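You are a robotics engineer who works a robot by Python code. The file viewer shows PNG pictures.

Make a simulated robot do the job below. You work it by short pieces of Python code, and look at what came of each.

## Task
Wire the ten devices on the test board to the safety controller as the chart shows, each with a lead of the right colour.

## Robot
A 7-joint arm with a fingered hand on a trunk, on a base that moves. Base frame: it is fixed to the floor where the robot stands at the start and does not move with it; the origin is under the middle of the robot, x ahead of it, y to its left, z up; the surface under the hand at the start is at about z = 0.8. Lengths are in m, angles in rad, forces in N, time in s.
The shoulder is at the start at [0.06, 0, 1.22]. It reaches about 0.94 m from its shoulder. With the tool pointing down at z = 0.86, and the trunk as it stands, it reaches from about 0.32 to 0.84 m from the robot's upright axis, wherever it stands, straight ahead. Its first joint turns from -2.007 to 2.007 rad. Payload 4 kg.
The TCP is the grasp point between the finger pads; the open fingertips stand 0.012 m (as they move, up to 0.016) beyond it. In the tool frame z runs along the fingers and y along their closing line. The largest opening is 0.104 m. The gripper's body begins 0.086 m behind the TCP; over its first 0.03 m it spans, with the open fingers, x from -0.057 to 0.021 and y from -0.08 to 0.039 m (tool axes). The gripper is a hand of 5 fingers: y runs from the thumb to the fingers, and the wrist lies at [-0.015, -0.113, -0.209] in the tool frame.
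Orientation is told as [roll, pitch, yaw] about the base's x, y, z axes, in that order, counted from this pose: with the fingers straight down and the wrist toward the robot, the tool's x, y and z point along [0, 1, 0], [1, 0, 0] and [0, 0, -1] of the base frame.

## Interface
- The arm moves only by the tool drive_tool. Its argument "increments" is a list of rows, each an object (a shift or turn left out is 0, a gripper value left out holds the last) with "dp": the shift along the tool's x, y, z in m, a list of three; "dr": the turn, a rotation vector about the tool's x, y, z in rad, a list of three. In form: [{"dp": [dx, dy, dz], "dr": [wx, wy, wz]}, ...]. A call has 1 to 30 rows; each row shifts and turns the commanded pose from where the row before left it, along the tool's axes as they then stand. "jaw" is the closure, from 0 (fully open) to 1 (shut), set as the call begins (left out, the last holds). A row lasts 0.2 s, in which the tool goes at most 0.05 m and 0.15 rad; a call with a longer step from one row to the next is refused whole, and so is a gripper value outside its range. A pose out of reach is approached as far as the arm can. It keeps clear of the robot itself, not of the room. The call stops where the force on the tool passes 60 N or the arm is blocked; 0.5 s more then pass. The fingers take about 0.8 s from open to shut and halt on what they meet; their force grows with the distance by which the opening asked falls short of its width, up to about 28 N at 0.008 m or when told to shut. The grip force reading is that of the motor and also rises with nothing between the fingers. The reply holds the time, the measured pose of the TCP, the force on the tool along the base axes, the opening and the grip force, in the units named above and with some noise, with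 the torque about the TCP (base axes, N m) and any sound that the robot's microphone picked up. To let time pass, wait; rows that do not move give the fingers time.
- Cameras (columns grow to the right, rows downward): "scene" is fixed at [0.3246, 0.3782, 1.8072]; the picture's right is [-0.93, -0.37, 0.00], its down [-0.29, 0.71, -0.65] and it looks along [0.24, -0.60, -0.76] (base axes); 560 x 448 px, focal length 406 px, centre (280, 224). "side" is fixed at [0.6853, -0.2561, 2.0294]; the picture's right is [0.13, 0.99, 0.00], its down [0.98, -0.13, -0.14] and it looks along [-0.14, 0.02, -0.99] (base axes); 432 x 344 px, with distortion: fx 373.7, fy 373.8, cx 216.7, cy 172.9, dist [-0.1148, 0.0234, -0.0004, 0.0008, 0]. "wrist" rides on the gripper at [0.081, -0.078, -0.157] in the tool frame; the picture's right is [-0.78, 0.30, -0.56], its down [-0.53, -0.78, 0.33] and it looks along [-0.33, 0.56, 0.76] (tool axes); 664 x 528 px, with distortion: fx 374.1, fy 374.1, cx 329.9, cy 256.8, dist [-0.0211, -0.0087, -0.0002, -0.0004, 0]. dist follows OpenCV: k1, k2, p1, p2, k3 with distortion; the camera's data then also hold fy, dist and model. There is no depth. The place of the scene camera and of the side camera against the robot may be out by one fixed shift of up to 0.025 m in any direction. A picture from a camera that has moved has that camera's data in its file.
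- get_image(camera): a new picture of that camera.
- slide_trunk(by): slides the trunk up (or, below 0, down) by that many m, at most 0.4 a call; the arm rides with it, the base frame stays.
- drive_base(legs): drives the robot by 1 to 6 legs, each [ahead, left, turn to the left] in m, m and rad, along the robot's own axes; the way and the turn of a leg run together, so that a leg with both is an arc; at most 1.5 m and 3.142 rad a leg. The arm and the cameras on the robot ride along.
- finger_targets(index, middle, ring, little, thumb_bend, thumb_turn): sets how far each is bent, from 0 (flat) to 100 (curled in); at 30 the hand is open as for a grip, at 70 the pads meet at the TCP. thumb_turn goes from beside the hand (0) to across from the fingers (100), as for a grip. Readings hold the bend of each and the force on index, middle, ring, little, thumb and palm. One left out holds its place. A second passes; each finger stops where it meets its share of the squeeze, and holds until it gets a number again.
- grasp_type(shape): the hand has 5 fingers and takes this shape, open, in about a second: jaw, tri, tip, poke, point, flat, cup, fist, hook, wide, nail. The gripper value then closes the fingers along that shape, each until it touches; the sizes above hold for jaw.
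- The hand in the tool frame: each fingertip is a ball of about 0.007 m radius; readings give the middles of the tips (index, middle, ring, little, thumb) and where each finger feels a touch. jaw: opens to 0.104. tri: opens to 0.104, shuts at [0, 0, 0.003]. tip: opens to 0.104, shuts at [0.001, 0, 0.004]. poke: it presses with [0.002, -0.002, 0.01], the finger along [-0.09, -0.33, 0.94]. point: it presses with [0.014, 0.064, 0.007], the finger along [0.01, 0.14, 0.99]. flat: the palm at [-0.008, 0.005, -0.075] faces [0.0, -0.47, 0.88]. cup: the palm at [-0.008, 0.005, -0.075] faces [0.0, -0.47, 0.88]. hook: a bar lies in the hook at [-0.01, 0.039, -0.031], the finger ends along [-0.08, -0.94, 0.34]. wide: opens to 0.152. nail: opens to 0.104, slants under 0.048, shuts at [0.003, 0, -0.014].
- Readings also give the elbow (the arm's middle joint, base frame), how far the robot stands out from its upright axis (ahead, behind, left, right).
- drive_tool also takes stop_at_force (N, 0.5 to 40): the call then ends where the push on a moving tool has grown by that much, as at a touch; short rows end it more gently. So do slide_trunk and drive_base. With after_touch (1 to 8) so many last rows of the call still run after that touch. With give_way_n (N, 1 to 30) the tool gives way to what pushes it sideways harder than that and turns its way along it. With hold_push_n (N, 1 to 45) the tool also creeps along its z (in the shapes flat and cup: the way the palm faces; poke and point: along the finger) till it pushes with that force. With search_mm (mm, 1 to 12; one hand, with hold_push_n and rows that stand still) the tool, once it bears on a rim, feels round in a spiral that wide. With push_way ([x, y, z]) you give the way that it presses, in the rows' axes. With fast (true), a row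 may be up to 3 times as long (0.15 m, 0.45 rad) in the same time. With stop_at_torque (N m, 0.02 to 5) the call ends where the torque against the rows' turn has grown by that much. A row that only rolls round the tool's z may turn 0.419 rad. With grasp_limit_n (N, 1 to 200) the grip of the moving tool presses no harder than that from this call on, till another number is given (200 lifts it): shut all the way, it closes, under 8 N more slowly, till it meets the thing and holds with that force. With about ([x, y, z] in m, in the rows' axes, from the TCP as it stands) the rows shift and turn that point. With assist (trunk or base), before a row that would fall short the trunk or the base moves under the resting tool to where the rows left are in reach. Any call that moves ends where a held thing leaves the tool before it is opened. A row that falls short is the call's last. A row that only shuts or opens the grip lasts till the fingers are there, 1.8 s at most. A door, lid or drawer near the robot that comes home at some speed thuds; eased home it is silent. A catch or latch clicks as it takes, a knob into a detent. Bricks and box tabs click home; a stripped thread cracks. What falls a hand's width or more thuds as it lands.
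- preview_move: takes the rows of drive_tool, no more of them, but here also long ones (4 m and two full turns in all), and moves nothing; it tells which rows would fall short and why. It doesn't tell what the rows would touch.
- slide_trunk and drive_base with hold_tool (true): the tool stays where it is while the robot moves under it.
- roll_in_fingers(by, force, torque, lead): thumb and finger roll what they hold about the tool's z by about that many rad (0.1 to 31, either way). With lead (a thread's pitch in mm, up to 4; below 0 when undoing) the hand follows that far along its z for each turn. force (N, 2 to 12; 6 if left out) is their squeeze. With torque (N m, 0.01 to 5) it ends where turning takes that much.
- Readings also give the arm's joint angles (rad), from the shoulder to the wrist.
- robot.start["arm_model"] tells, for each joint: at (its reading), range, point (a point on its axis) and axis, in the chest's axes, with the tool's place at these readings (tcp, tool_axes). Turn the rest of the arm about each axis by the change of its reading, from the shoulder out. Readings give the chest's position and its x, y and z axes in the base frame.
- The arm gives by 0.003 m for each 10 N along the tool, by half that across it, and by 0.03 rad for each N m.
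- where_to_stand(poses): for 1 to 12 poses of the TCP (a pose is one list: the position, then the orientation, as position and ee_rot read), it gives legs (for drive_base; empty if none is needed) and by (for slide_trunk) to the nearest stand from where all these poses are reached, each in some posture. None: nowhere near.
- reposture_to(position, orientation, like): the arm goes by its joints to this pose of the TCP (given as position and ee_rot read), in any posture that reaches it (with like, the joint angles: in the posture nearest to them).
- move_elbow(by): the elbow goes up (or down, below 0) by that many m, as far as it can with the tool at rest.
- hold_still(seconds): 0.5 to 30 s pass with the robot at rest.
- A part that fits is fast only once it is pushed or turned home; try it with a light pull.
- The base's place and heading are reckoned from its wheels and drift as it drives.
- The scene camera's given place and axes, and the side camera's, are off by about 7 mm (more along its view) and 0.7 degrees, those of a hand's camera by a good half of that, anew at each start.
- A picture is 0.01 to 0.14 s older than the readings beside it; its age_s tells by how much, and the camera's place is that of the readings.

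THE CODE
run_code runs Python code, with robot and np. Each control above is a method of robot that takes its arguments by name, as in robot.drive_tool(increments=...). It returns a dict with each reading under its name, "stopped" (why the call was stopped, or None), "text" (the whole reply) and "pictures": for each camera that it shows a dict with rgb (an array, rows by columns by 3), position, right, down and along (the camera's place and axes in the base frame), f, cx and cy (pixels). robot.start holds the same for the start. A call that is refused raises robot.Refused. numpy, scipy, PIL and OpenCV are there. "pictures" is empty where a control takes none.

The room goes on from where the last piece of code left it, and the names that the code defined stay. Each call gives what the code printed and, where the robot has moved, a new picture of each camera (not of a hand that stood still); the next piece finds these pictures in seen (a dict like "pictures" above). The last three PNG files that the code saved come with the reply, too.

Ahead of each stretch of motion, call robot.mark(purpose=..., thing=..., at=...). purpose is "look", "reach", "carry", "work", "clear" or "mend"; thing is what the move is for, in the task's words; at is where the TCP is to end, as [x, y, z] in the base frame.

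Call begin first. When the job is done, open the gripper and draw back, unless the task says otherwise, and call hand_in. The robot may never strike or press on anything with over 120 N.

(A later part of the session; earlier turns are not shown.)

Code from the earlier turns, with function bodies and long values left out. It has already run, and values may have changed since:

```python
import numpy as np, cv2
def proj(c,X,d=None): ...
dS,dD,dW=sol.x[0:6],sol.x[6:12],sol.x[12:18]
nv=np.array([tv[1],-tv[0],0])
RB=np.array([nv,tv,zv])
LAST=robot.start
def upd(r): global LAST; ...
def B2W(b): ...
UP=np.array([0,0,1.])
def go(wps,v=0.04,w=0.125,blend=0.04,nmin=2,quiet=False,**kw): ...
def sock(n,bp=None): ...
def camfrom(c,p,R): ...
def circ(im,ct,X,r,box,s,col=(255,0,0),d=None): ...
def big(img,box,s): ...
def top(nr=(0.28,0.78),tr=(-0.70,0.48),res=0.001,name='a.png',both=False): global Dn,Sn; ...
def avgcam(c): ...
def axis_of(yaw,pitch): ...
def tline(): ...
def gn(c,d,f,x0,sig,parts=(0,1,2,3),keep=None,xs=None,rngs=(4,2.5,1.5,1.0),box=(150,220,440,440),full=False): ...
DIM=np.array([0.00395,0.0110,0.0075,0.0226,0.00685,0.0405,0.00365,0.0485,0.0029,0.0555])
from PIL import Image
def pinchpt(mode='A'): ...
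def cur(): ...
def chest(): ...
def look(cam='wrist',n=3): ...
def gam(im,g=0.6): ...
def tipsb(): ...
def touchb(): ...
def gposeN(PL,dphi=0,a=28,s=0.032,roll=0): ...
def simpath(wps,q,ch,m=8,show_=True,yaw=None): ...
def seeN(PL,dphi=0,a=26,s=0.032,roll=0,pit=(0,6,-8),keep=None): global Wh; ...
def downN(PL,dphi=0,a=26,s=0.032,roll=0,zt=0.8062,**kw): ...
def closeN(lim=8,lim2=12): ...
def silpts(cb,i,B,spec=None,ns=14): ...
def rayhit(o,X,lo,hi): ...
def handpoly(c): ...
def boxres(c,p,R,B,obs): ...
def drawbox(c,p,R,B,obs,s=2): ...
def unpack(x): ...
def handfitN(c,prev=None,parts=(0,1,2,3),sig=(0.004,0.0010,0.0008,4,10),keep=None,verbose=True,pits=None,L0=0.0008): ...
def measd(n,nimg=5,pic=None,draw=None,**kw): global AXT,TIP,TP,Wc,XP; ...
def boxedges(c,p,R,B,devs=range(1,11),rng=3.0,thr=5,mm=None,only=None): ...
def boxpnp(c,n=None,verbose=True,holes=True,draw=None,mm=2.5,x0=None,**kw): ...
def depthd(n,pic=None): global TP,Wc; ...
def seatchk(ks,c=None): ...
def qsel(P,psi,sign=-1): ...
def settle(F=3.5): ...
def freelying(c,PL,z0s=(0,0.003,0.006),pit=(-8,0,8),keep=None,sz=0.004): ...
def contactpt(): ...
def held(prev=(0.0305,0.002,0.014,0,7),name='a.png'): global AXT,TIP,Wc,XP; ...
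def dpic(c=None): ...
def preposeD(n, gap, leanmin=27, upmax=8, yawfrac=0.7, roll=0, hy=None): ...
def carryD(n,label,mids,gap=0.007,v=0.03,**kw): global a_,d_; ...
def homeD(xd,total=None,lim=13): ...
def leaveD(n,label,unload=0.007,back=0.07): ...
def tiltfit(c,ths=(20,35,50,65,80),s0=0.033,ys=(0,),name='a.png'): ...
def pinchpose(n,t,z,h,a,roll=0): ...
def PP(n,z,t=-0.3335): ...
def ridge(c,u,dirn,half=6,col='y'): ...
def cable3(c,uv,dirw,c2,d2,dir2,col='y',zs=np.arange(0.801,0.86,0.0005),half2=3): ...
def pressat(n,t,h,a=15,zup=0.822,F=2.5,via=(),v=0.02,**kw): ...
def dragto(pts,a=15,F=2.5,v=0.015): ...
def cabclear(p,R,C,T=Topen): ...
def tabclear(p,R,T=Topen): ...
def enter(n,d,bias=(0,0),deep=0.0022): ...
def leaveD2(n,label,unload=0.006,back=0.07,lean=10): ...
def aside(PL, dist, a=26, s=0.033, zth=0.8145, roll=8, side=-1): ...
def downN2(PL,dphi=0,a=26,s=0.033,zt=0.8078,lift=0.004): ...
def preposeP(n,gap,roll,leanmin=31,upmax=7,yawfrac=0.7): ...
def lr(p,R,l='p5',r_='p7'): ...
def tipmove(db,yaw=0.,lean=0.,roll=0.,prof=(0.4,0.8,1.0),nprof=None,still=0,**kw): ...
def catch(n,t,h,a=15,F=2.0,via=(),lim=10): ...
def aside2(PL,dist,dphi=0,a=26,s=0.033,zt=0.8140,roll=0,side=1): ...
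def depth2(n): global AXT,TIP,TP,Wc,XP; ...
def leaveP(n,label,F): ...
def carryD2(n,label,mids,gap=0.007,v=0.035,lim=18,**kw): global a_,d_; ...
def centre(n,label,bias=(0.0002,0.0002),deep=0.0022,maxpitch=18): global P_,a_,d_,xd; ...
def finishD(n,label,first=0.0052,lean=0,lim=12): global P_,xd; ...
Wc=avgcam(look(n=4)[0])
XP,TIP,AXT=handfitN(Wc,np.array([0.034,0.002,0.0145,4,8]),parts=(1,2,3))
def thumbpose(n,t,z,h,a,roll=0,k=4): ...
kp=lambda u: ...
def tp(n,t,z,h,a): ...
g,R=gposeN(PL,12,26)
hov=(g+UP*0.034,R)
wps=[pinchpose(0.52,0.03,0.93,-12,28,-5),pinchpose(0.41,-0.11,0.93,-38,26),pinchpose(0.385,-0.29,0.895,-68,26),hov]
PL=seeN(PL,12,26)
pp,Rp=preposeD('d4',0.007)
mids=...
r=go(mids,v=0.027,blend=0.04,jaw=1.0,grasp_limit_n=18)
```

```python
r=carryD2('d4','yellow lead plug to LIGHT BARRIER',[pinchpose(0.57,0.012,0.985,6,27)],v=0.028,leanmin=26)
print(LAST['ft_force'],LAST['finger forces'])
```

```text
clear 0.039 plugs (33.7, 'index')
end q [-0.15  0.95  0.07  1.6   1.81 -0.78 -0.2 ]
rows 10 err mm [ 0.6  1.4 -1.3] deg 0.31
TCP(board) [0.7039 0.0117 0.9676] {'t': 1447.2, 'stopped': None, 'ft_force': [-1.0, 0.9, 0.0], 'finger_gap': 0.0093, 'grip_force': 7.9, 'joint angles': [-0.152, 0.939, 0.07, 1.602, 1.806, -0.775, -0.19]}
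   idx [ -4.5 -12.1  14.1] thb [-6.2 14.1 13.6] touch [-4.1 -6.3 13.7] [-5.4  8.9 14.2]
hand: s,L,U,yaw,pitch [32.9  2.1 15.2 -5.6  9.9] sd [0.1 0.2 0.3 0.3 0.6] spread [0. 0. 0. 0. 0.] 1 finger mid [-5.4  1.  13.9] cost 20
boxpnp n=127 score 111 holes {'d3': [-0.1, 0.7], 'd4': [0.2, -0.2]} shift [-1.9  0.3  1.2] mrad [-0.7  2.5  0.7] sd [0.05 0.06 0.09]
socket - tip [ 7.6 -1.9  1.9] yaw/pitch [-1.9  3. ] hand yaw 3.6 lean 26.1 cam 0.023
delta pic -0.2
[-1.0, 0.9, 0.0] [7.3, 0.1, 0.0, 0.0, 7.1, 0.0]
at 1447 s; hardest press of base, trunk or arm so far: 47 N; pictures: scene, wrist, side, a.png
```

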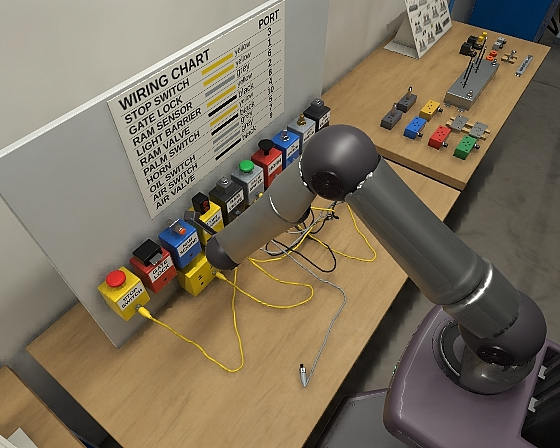

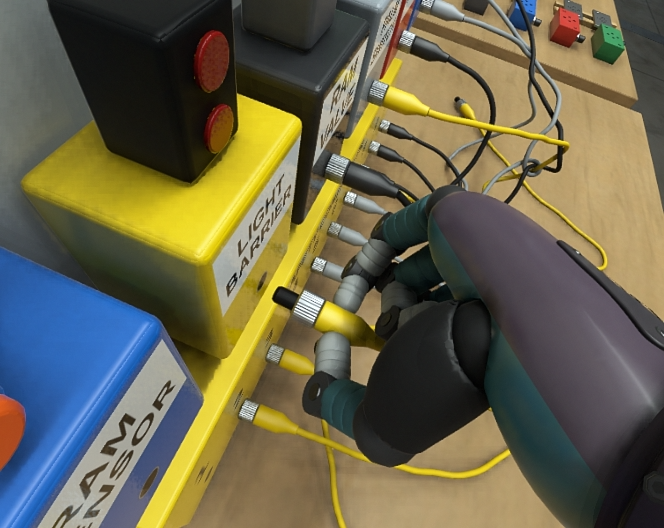

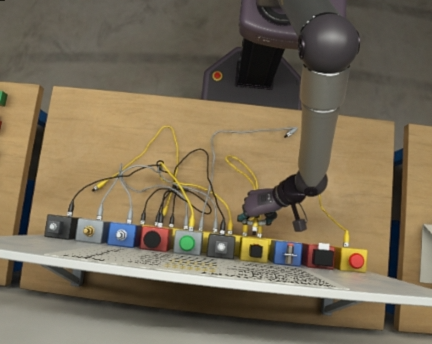

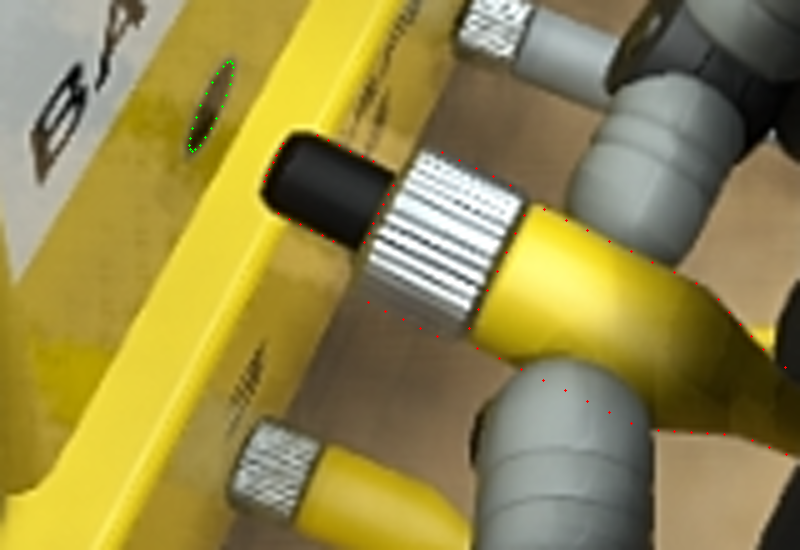

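```python
xd=centre('d4','yellow lead plug in LIGHT BARRIER',bias=(0,-0.0001),deep=0.0026); print(LAST['ft_force'],LAST['finger forces'])
```

```text
F [-0.1  0.2 -0.4] grip 7.8 [7.1, 0.0, 0.0, 0.1, 7.2, 0.1] None HEARD None
   idx [ -4.5 -12.1  14.1] thb [-6.2 14.1 13.6] touch [-4.2 -6.8 13.4] [-6.   9.  13.4]
hand: s,L,U,yaw,pitch [32.9  2.1 15.3 -5.3 10.4] sd [0.1 0.2 0.4 0.3 0.7] spread [0. 0. 0. 0. 0.] 2 finger mid [-5.4  1.  13.9] cost 20
boxpnp n=128 score 110 holes {'d4': [-0.8, 0.8]} shift [-1.8  1.   0.1] mrad [0.1 2.3 1. ] sd [0.05 0.08 0.09]
socket - tip [ 2.6 -0.1 -1.4] yaw/pitch [-1.6  3.6] hand yaw 3.7 lean 26.2 cam 0.018
adv [ 4.5  1.1 -2.2] F [-2.1 -0.2  0.3] grip 8.1 None HEARD None
   idx [-5.3 -8.8 14.6] thb [-5.4 12.7 14.6] touch [-4.5 -3.5 13.8] [-3.2  9.8 14.9]
boxpnp n=125 score 110 holes {} shift [-1.9 -0.4  0.7] mrad [-0.1  1.3  0.4] sd [0.05 0.09 0.09]
   axis at pinch-socket [-30.6   0.3  -1.9] depth by s 2.3 | depth,yaw,pitch,t,z [ 1.4 -1.9  5.1  0.2 -0.1] cost 15
[-2.1, 0.3, 0.3] [5.6, 0.1, 0.0, 0.0, 5.7, 0.1]
at 1450 s; hardest press of base, trunk or arm so far: 47 N; pictures: scene, wrist, side, a.png, b.png
```

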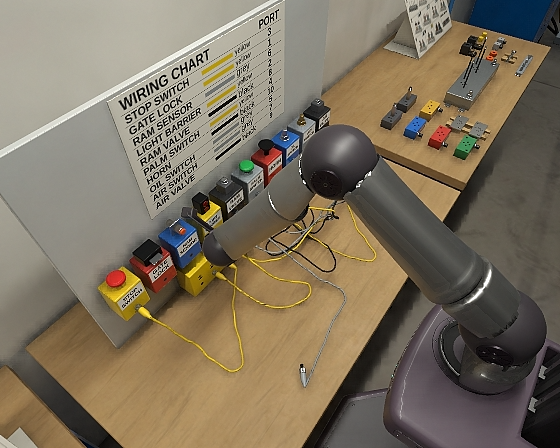

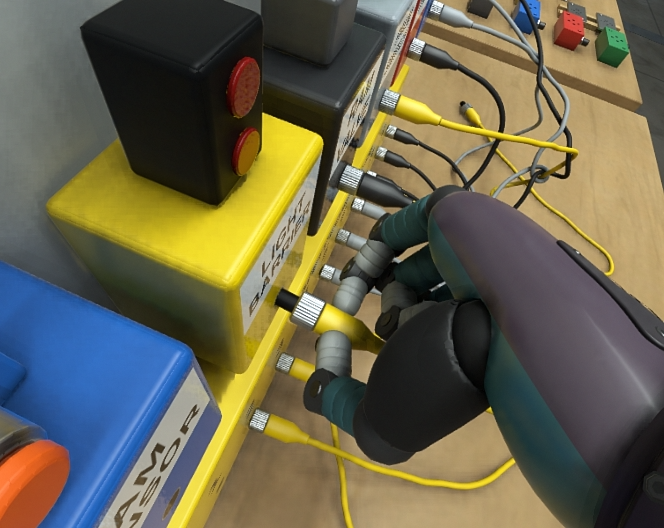

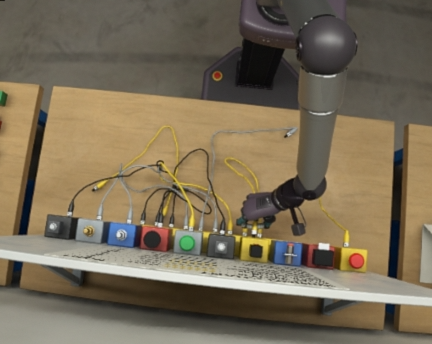

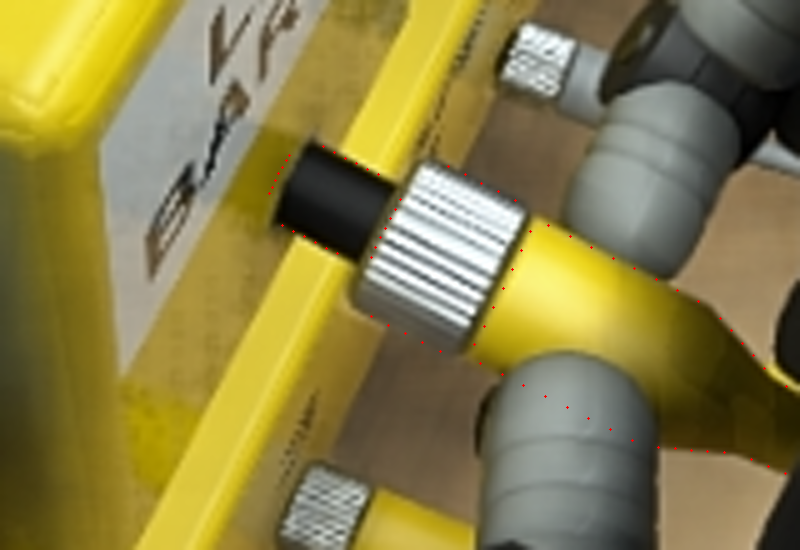

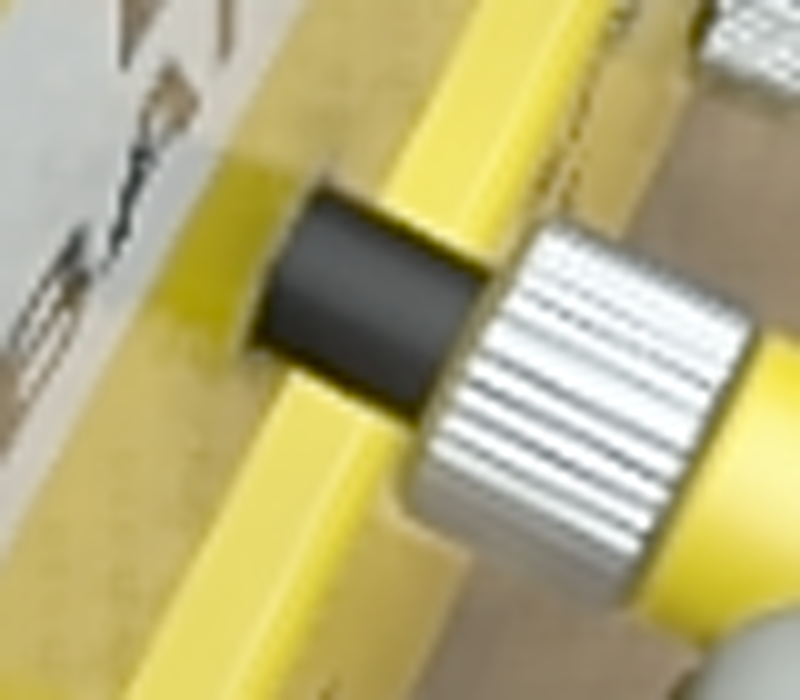

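```python
XP,TIP,AXT=handfitN(Wc,XP,parts=(1,2,3)); print('delta %.1f'%dpic(),pinchpt('A'),touchb(),tipsb()[[0,4]],RB@sock('d4'))
r=upd(robot.get_image(camera='wrist')) if False else None; print(look(n=1)[1]['finger forces'] if 'finger forces' in look(n=1)[1] else '')
```

```text
hand: s,L,U,yaw,pitch [32.6  3.5 15.3 -8.2  7. ] sd [0.1 0.3 0.7 0.8 1.8] spread [0.  0.  0.  0.1 0.1] 10 finger mid [-5.4  1.9 14.6] cost 54
delta -1.5 (array([-0.0054,  0.0032,  0.014 ]), np.float64(-0.0007319030103480253)) [[0.711, 0.0054, 0.9835], None, None, None, [0.7116, 0.0188, 0.9845]] [[7.107e-01 1.000e-04 9.844e-01]
 [7.092e-01 2.160e-02 9.845e-01]] [0.7395 0.0107 0.9882]
at 1450 s; hardest press of base, trunk or arm so far: 47 N; pictures: none, as the robot has not moved
```

```python
P_=np.array([-0.0306,0.0006,-0.0026]); r=finishD('d4','yellow lead plug in LIGHT BARRIER',lean=0,lim=14)
```

```text
pinch adv [ 2.7 -0.9  0.8] F [-5.7 -0.4 -1.6] grip 13.9 None HEARD None cam 0.010 (30.8, 'index')
   idx [-4.1 -8.7 14.6] thb [-5.6 11.9 14. ] touch [-3.1 -5.5 13.2] [-1.5  9.2 12.8]
boxpnp n=122 score 105 holes {} shift [-1.4  0.5  1.4] mrad [-1.   1.3  1.1] sd [0.05 0.1  0.09]
   axis at pinch-socket [-26.5   1.7   0.2] depth by s 6.1 | depth,yaw,pitch,t,z [ 4.5 -1.7  1.   0.1 -0.4] cost 34
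push 11.0 mm, t -1.4 z -0.1
adv [ 9.6 -1.3  1.1] F [-8.1 -0.2 -1.6] grip 13.7 None HEARD snap
   idx [-3.3 -9.1 14.6] thb [-5.6 11.9 14. ] touch [-1.1 -4.5 13.7] [-0.9  8.4 11.5]
[11.3, 0.1, 0.0, 0.0, 12.3, 0.1]
[0.0, 0.4, 0.0, 0.1, 0.1, 0.1] [-0.7, 0.6, 0.0]
rows 6 err mm [0.4 0.1 1.5] deg 0.36
TCP(board) [0.6561 0.0174 1.0284] {'t': 1456.5, 'stopped': None, 'ft_force': [0.8, 0.6, -0.4], 'finger_gap': 0.0218, 'grip_force': 0.1, 'joint angles': [-0.257, 0.73, -0.005, 1.895, 1.595, -0.744, 0.182]}
boxpnp n=185 score 140 holes {'d3': [-0.4, 0.0]} shift [-0.9 -0.1 -0.8] mrad [ 0.2 -3.3 -0.4] sd [0.08 0.07 0.22]
d4 depth,yaw,pitch,t,z [ 8.7 -3.2 -8.5  0.1  0. ] cost 4
at 1457 s; hardest press of base, trunk or arm so far: 47 N; pictures: scene, wrist, side, a.png, b.png
```

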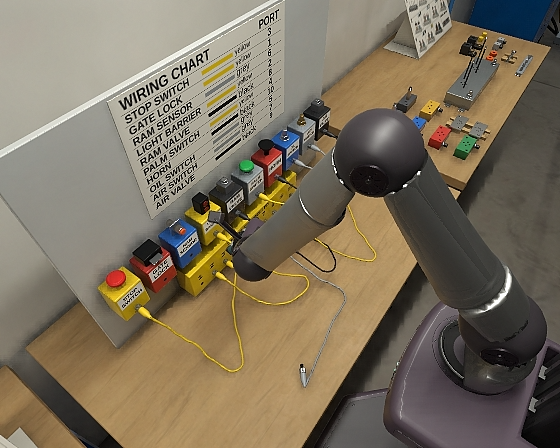

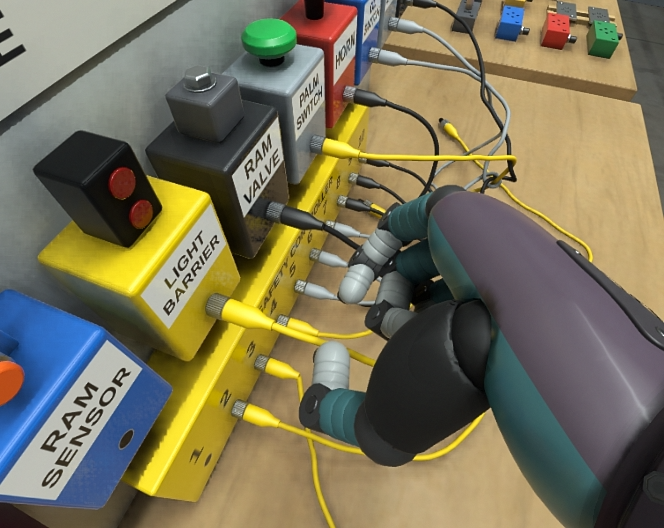

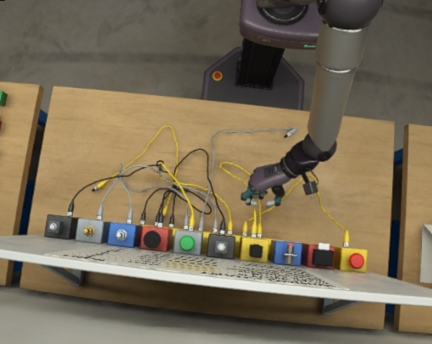

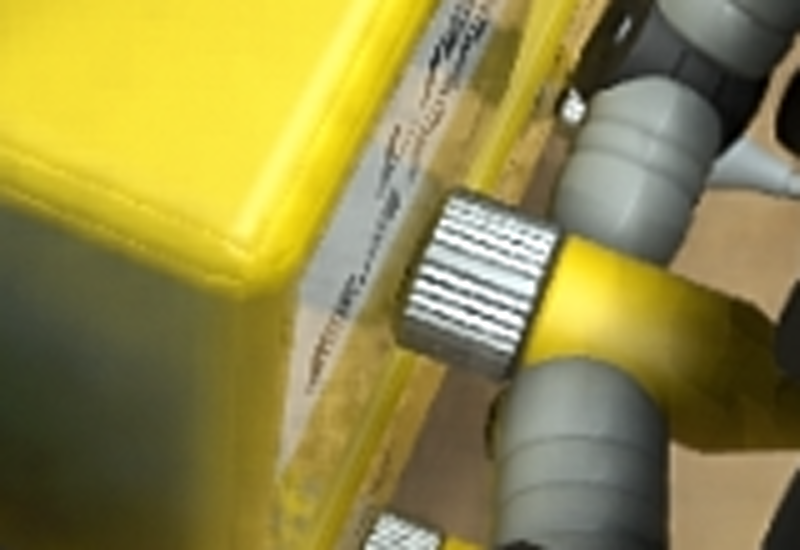

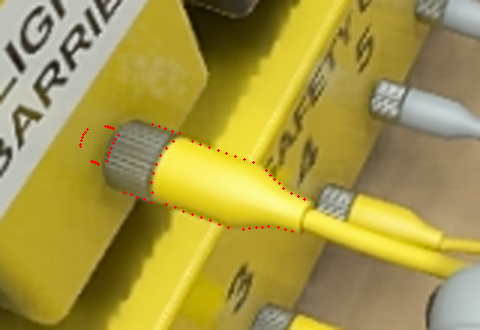

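```python
def seat2(ks,c=None):
    c=c or avgcam(look(n=5)[0]); p_,R_=boxpnp(c,verbose=False); cc=camfrom(c,p_,R_)
    for n in ks:
        u=proj(cc,sock(n),dW); box=(int(max(0,u[0]-40)),int(max(0,u[1]-50)),int(u[0]+120),int(u[1]+60))
        f=lambda x:(sock(n)+axis_of(x[1],x[2])*x[0]+B2W([0,x[3],x[4]]),axis_of(x[1],x[2]),DIM); out=[]
        for d0 in (0.006,0.008,0.010):
            x,sd,cost,st=gn(cc,dW,f,np.array([0.009,0,1,0,0]),[0.005,3,0.7,0.0003,0.0003],parts=(1,2,3),xs=[d0,0,1,0,0],full=True,box=box,rngs=(2.5,1.5,1.0)); out.append((cost+2*(45-sum(v[1] for v in st.values())),x))
        cost,x=min(out,key=lambda o:o[0]); print(n,(x*[1e3,1,1,1e3,1e3]).round(1),'cost %.0f'%cost)
seat2(['d4','d5','d6'])
top(nr=(0.28,0.78),tr=(-0.62,0.22),res=0.00065,name='a.png')
wps=[pinchpose(0.53,0.0,1.03,5,28),pinchpose(0.44,-0.12,0.97,12,22),pinchpose(0.445,-0.24,0.90,20,16),pinchpose(0.46,-0.254,0.845,20,15)]
q=simpath(wps+[pinchpose(0.46,-0.254,0.807,20,15),pinchpose(0.36,-0.275,0.807,20,15),pinchpose(0.335,-0.36,0.807,40,15),pinchpose(0.335,-0.55,0.807,60,15),pinchpose(0.40,-0.45,0.85,60,22),gposeN((0.462,-0.32,60),0,26)],np.array(LAST['joint angles']),chest()[0])
```

```text
d4 [10.8  0.4  0.6  0.1  0.1] cost 5
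d5 [11.3 -0.3  0.9  0.1 -0. ] cost -3
d6 [11.4  1.   1.   0.1 -0.1] cost 3
0 [5.350e-01 1.000e-03 1.016e+00] [-0.27  0.59  0.    2.23  1.55 -0.73  0.25] margin 0.43 step 0.04 E [0.31 0.07 1.53] W [0.41 0.1  1.19] arm/board 0.213 hand 0.107 chest 0.173
1 [ 0.443 -0.119  0.956] [ 0.12  0.74 -0.11  2.46  0.61 -0.74  0.72] margin 0.19 step 0.13 E [ 0.35 -0.01  1.49] W [ 0.33 -0.03  1.14] arm/board 0.304 hand 0.178 chest 0.082
2 [ 0.447 -0.239  0.885] [ 0.48  0.98 -0.2   2.19  0.08 -0.69  0.71] margin 0.21 step 0.09 E [ 0.38 -0.11  1.43] W [ 0.34 -0.16  1.08] arm/board 0.351 hand 0.114 chest 0.084
3 [ 0.462 -0.253  0.83 ] [ 0.48  1.16 -0.19  2.04  0.11 -0.7   0.71] margin 0.48 step 0.02 E [ 0.41 -0.13  1.37] W [ 0.36 -0.17  1.03] arm/board 0.325 hand 0.059 chest 0.105
4 [ 0.462 -0.253  0.792] [ 0.48  1.28 -0.18  1.96  0.13 -0.74  0.71] margin 0.62 step 0.02 E [ 0.42 -0.13  1.33] W [ 0.36 -0.17  0.99] arm/board 0.314 hand 0.021 chest 0.125
5 [ 0.362 -0.274  0.792] [ 0.68  1.33 -0.26  2.09 -0.12 -0.96  0.76] margin 0.56 step 0.03 E [ 0.38 -0.19  1.32] W [ 0.26 -0.19  0.99] arm/board 0.322 hand 0.021 chest 0.067
6 [ 0.336 -0.359  0.792] [ 0.91  1.34 -0.41  1.84 -0.77 -0.94  0.85] margin 0.58 step 0.08 E [ 0.33 -0.25  1.31] W [ 0.21 -0.32  0.99] arm/board 0.368 hand 0.021 chest 0.074
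7 [ 0.336 -0.548  0.792] [ 1.16  1.59 -0.59  0.93 -1.46 -1.04  1.44] margin 0.80 step 0.16 E [ 0.26 -0.3   1.23] W [ 0.2  -0.55  0.99] arm/board 0.422 hand 0.021 chest 0.157
8 [ 0.402 -0.447  0.836] [ 0.97  1.38 -0.51  1.33 -1.39 -1.05  1.36] margin 0.83 step 0.06 E [ 0.31 -0.26  1.3 ] W [ 0.26 -0.47  1.02] arm/board 0.413 hand 0.026 chest 0.203
9 [ 0.449 -0.344  0.794] [ 0.86  1.4  -0.37  1.52 -1.2  -0.98  1.18] margin 0.97 step 0.03 E [ 0.35 -0.24  1.29] W [ 0.3  -0.38  0.98] arm/board 0.374 hand 0.011 chest 0.179
at 1457 s; hardest press of base, trunk or arm so far: 47 N; pictures: a.png
```

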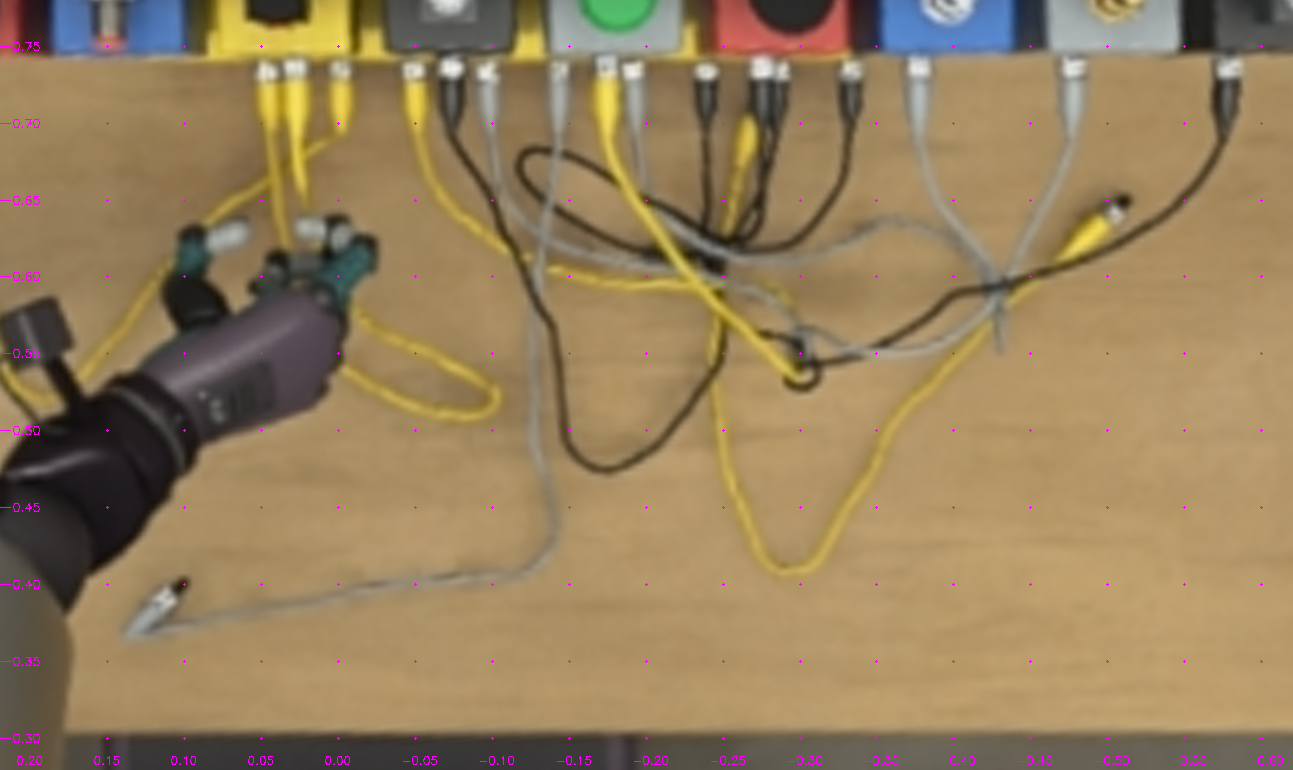

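```python
wps=[pinchpose(0.54,0.0,1.03,5,28),pinchpose(0.46,-0.13,0.98,12,22),pinchpose(0.445,-0.245,0.91,18,16),pinchpose(0.458,-0.256,0.845,18,15)]
robot.mark(purpose='reach',thing='yellow lead for port 1',at=[float(x) for x in pinchpose(0.458,-0.256,0.807,18,15)[0]])
r=go(wps,v=0.04,blend=0.035,jaw=0.80,grasp_limit_n=8)
Wh=avgcam(look(n=4)[0]); box=(150,170,450,440); im=gam(big(Wh['rgb'],box,3),0.85)
g,R=pinchpose(0.458,-0.256,0.807,18,15)
for k in (0,4): circ(im,Wh,g+R@Wh['tips'][k],0.0075,box,3,(0,255,0),dW)
Image.fromarray(im).save('a.png')
```

```text
rows 14 err mm [-1.1  0.3 -0.2] deg 0.37
TCP(board) [ 0.4586 -0.255   0.8302] {'t': 1460.6, 'stopped': None, 'ft_force': [0.0, 0.3, 0.0], 'finger_gap': 0.0218, 'grip_force': 0.1, 'joint angles': [0.497, 1.154, -0.162, 2.047, 0.176, -0.698, 0.668]}
at 1461 s; hardest press of base, trunk or arm so far: 47 N; pictures: scene, wrist, side, a.png
```

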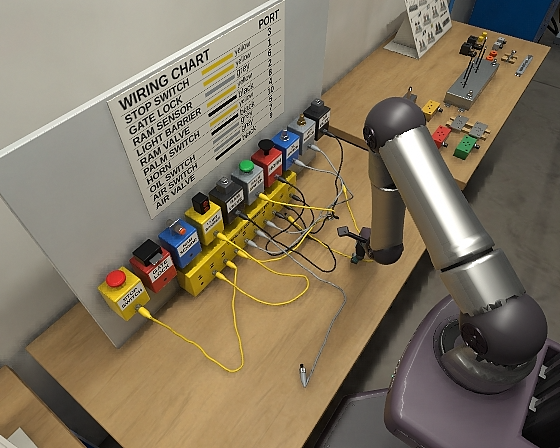

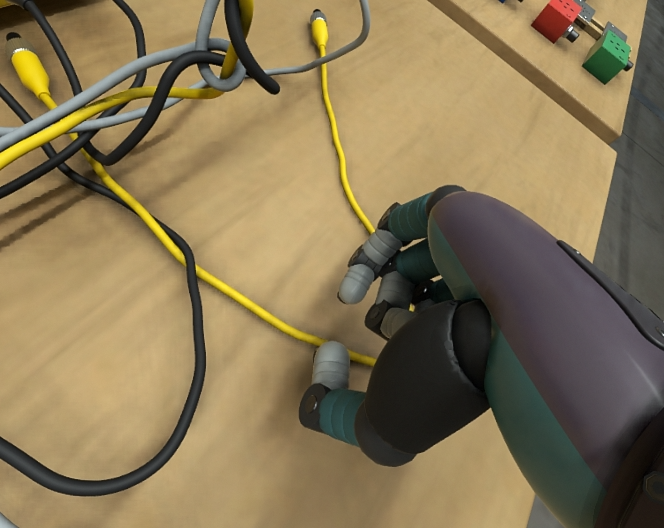

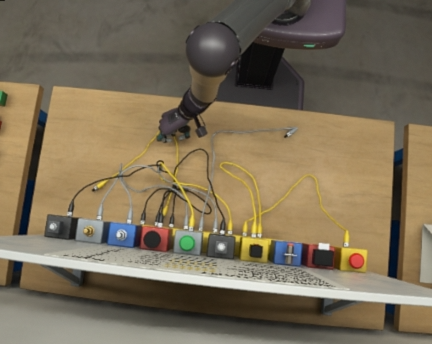

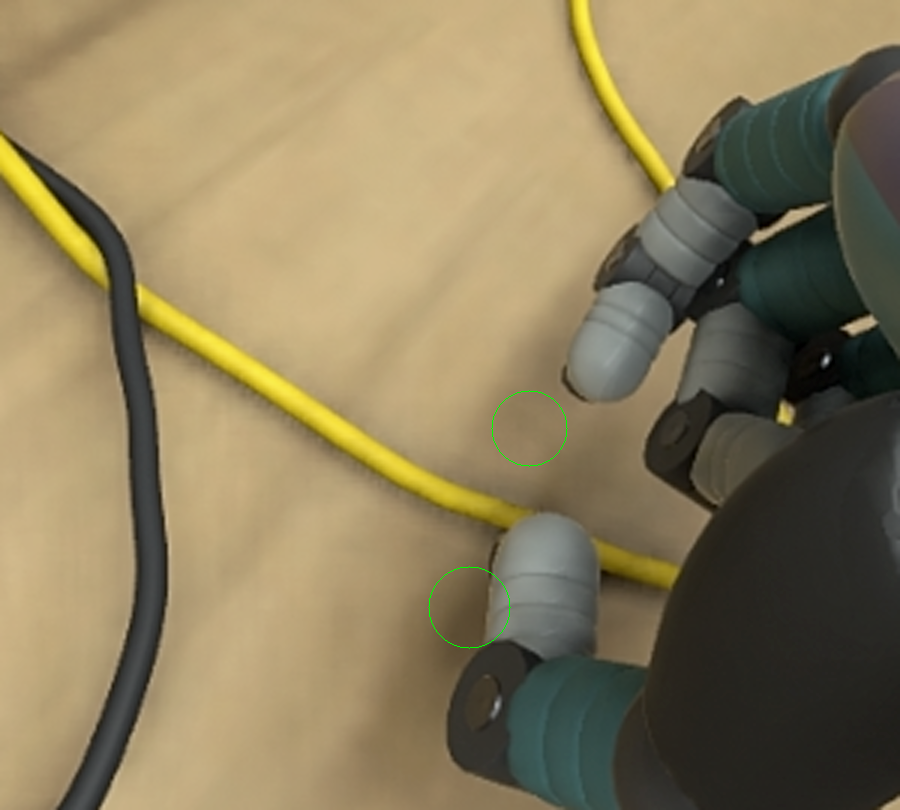

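```python
r=catch(0.465,-0.2555,16)
robot.mark(purpose='carry',thing='yellow lead for port 1',at=[float(x) for x in pinchpose(0.335,-0.55,0.807,60,15)[0]])
r=dragto([(0.365,-0.27,16),(0.338,-0.33,32)],F=2,v=0.017); print(r['finger forces'])
top(nr=(0.28,0.78),tr=(-0.62,0.10),res=0.0006,name='a.png')
```

```text
lower: F [0.2, 0.3, 2.8] [0.7, 0.0, 0.0, 0.1, 2.4, 0.1] [0.8074 0.8086]
shut 0.0 0.0013 [0.9, 1.1, 2.6] [[0.4682, -0.2624, 0.8077], [0.4634, -0.2479, 0.8084]]
rows 12 err mm [0.5 0.3 1.5] deg 0.1
TCP(board) [ 0.3401 -0.3315  0.7945] {'t': 1466.4, 'stopped': None, 'ft_force': [-0.5, 1.9, 2.3], 'finger_gap': 0.0002, 'grip_force': 10.1, 'joint angles': [0.888, 1.314, -0.33, 1.96, -0.541, -0.929, 0.756]}
[[0.3428, -0.3346, 0.8086], [0.3343, -0.3234, 0.8098]]
[0.0, 0.0, 0.0, 0.0, 2.6, 0.0]
at 1466 s; hardest press of base, trunk or arm so far: 47 N; pictures: scene, wrist, side, a.png
```

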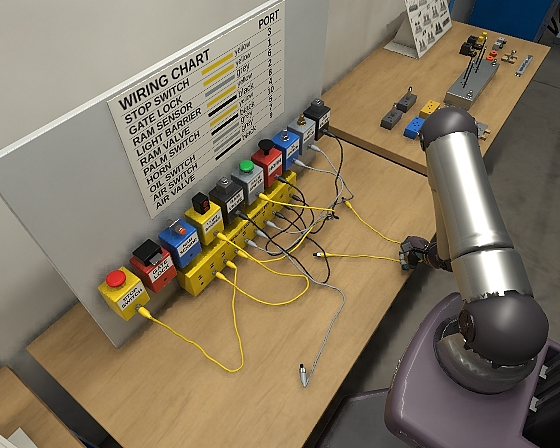

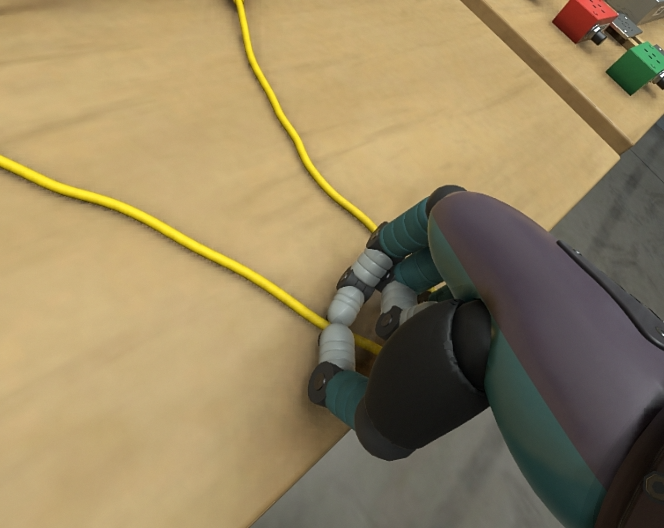

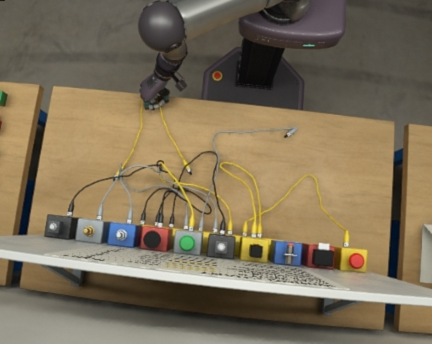

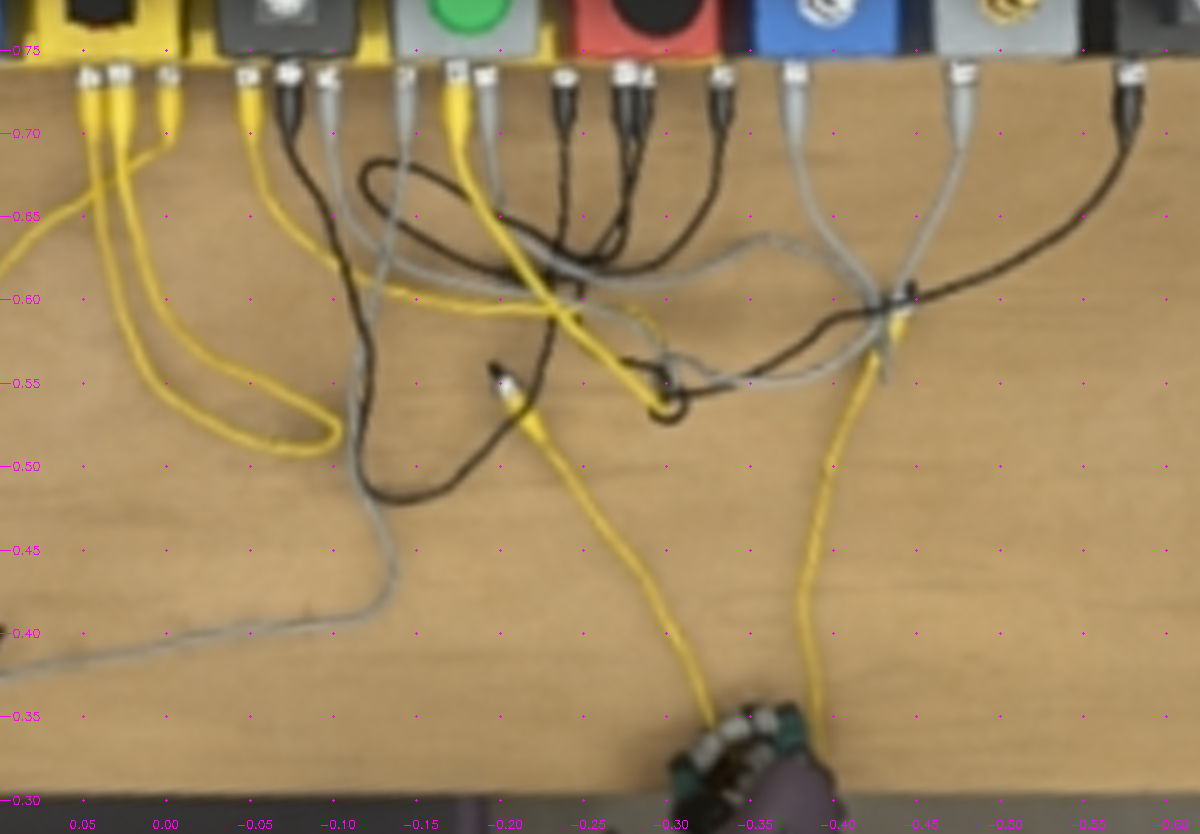

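```python
r=dragto([(0.338,-0.42,52),(0.345,-0.545,66)],F=2,v=0.02); print(r['finger forces'])
top(nr=(0.26,0.78),tr=(-0.70,0.02),res=0.0006,name='a.png')
```

```text
rows 13 err mm [ 0.2 -0.5 -0.6] deg 0.05
TCP(board) [ 0.3479 -0.5467  0.7939] {'t': 1469.7, 'stopped': None, 'ft_force': [0.0, 0.1, 1.9], 'finger_gap': 0.0002, 'grip_force': 9.7, 'joint angles': [1.169, 1.593, -0.553, 0.867, -1.555, -1.072, 1.433]}
[[0.3518, -0.5477, 0.8081], [0.3385, -0.5432, 0.8092]]
[0.0, 0.0, 0.0, 0.0, 2.4, 0.0]
at 1470 s; hardest press of base, trunk or arm so far: 47 N; pictures: scene, wrist, side, a.png
```

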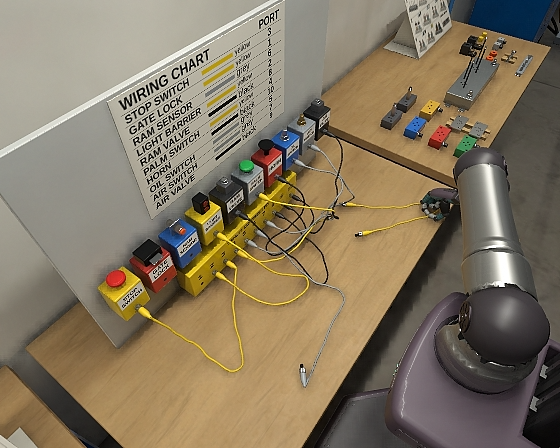

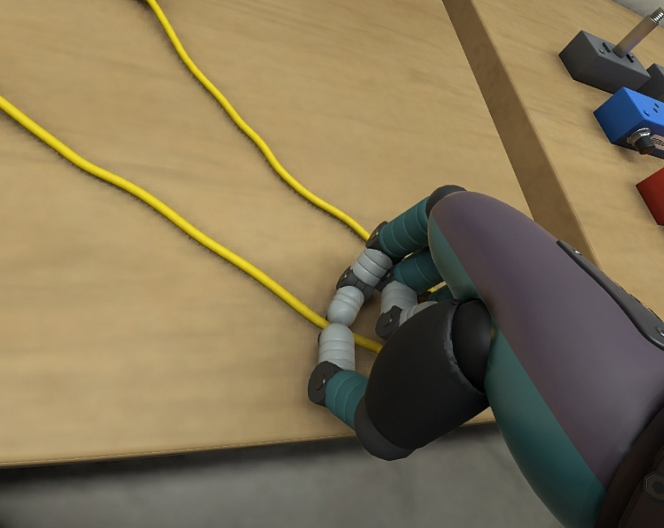

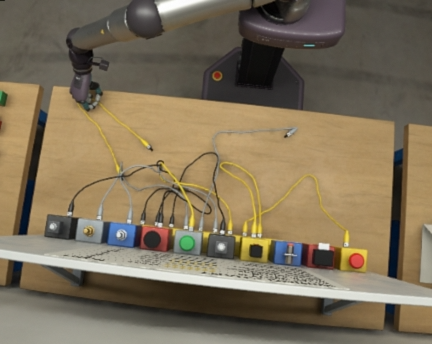

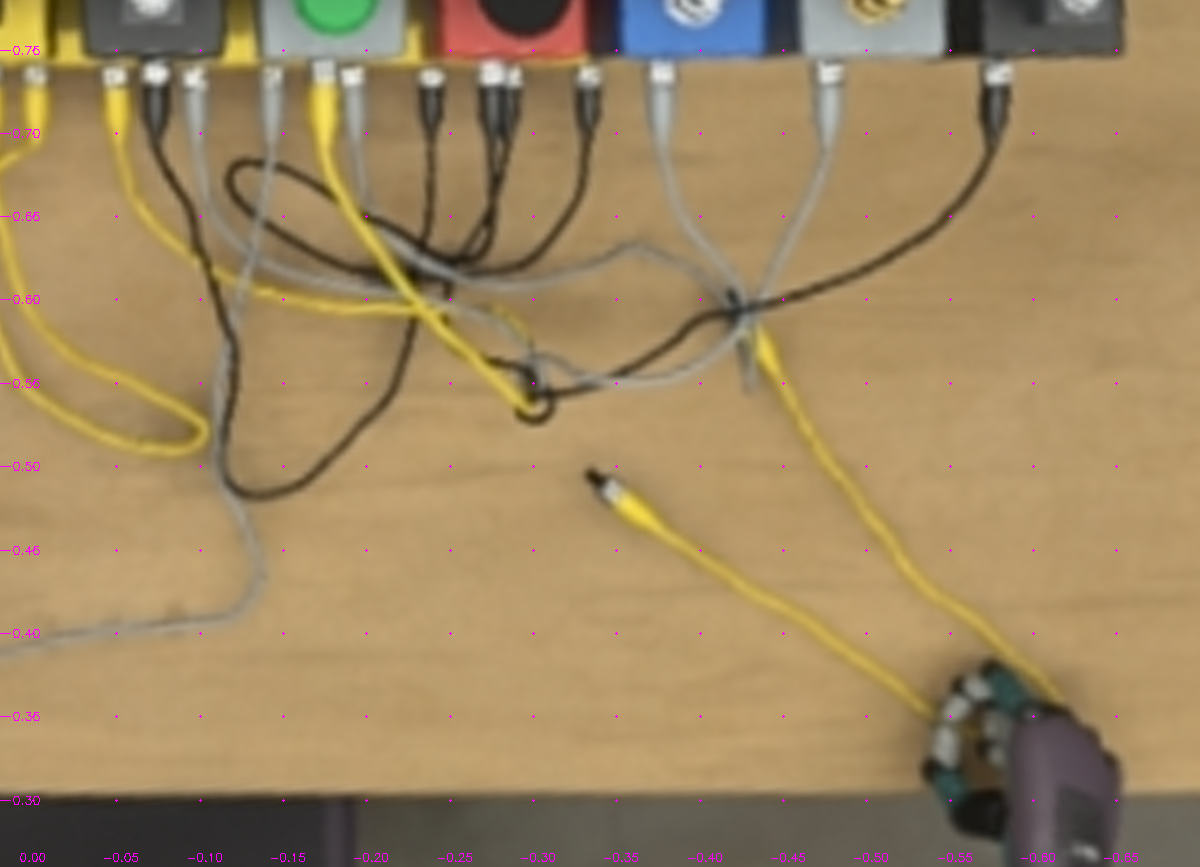

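```python
p,R0=cur(); robot.mark(purpose='clear',thing='yellow lead for port 1',at=[float(x) for x in p+UP*0.03])
r=upd(robot.drive_tool(increments=[dict(dp=list(R0.T@(UP*0.001)))],jaw=0.80,grasp_limit_n=8))
PL=np.array([0.497,-0.333,51.]); g,R=gposeN(PL,0,26); hov=(g+UP*0.034,R)
robot.mark(purpose='reach',thing='yellow lead plug for port 1',at=[float(x) for x in g])
r=go([(p+UP*0.03,R0),pinchpose(0.41,-0.44,0.86,56,22),hov],v=0.03,blend=0.015); PL=seeN(PL,0,26)
```

```text
rows 11 err mm [-0.2 -0.3  1.4] deg 0.35
TCP(board) [ 0.4803 -0.3553  0.8295] {'t': 1473.6, 'stopped': None, 'ft_force': [0.2, 0.0, 1.5], 'finger_gap': 0.0215, 'grip_force': 0.0, 'joint angles': [0.831, 1.285, -0.316, 1.599, -1.103, -0.859, 1.23]}
lying [ 4.9420e-01 -3.2940e-01  5.4718e+01  8.2461e+00  1.0000e-04] cost 41
shift [-2.8  3.6  3.7]
at 1474 s; hardest press of base, trunk or arm so far: 47 N; pictures: scene, wrist, side, a.png
```

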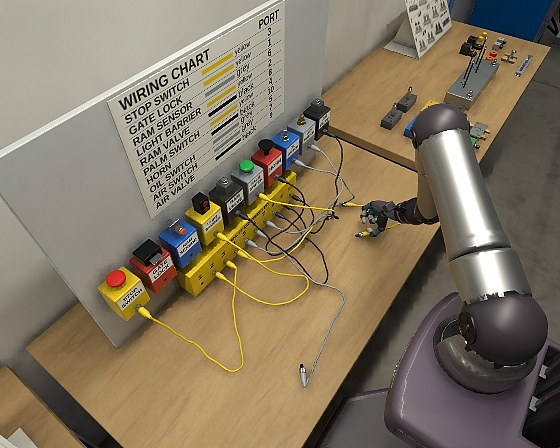

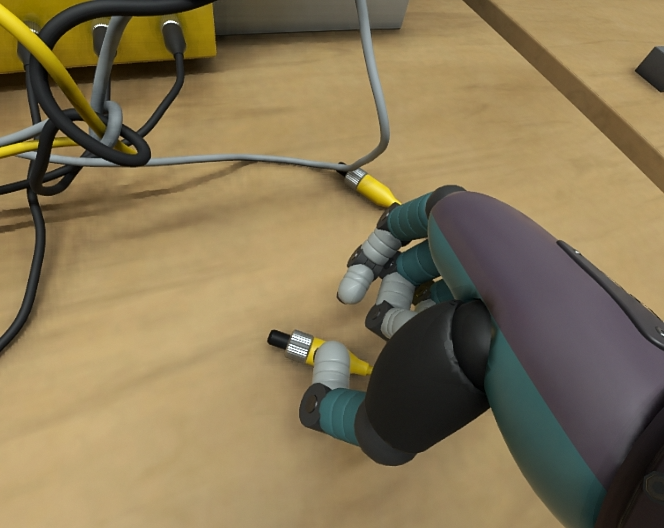

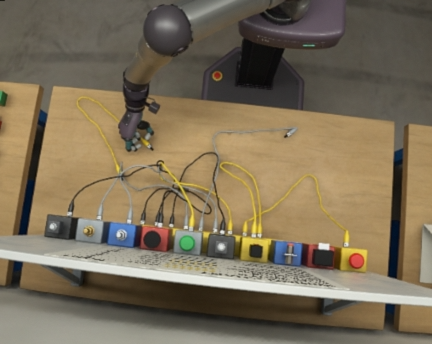

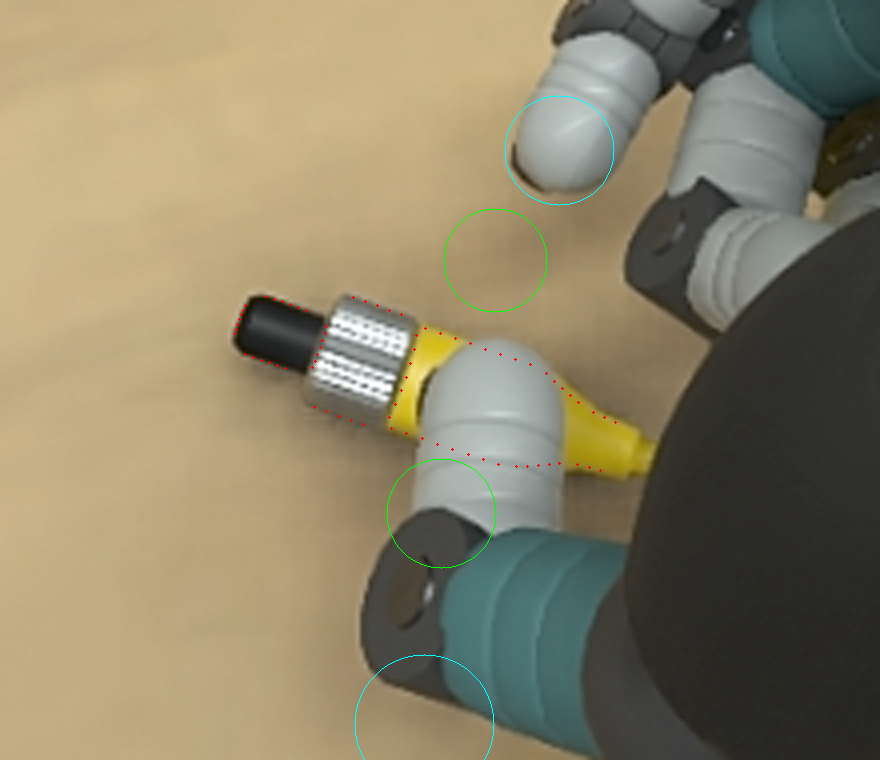

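```python
PL=np.array([0.4948,-0.3298,53.]); r=downN(PL,4,26,s=0.033,zt=0.8072); settle(F=2.8); r=closeN(); held(); print('delta pic %.1f'%dpic(), LAST['joint angles'])
```

```text
rows 7 err mm [-0.6  0.7  1.1] deg 0.35
TCP(board) [ 0.4771 -0.3523  0.7936] {'t': 1475.2, 'stopped': None, 'ft_force': [0.4, 1.4, 4.2], 'finger_gap': 0.0217, 'grip_force': 0.0, 'joint angles': [0.848, 1.388, -0.319, 1.485, -1.182, -0.89, 1.223]}
F [0.4, 1.4, 4.2] M [0.03, 0.05, 0.01] [0.7, 0.1, 0.0, 0.0, 3.4, 0.0] touch [[0.4916, -0.3693, 0.7998], None, None, None, [0.4564, -0.3454, 0.7994]] tips [[0.4904, -0.3654, 0.8077], [0.4596, -0.3454, 0.8083]]
shut 8.1 0.0127 [7.2, 0.1, 0.1, 0.0, 5.5, 0.0] [0.4, 0.1, 3.5] [0.8079 0.8096]
lift None 4.9 0.0095 [5.6, 0.1, 0.0, 0.0, 5.6, 0.1] [0.8158 0.8177]
   idx [ -5.4 -11.8  12.1] thb [-6.2 13.4 13.9] touch [-5.3 -6.6 13. ] [-6.5  8.  13.1]
hand: s,L,U,yaw,pitch [32.5  1.9 15.2 -1.4  6.6] sd [0.1 0.2 0.4 0.3 0.7] spread [0.  0.  0.  0.1 0.1] 6 finger mid [-5.8  0.8 13. ] cost 17
delta by touch 0.1
delta pic 0.6 [0.843, 1.363, -0.325, 1.503, -1.199, -0.894, 1.234]
at 1477 s; hardest press of base, trunk or arm so far: 47 N; pictures: scene, wrist, side, a.png
```

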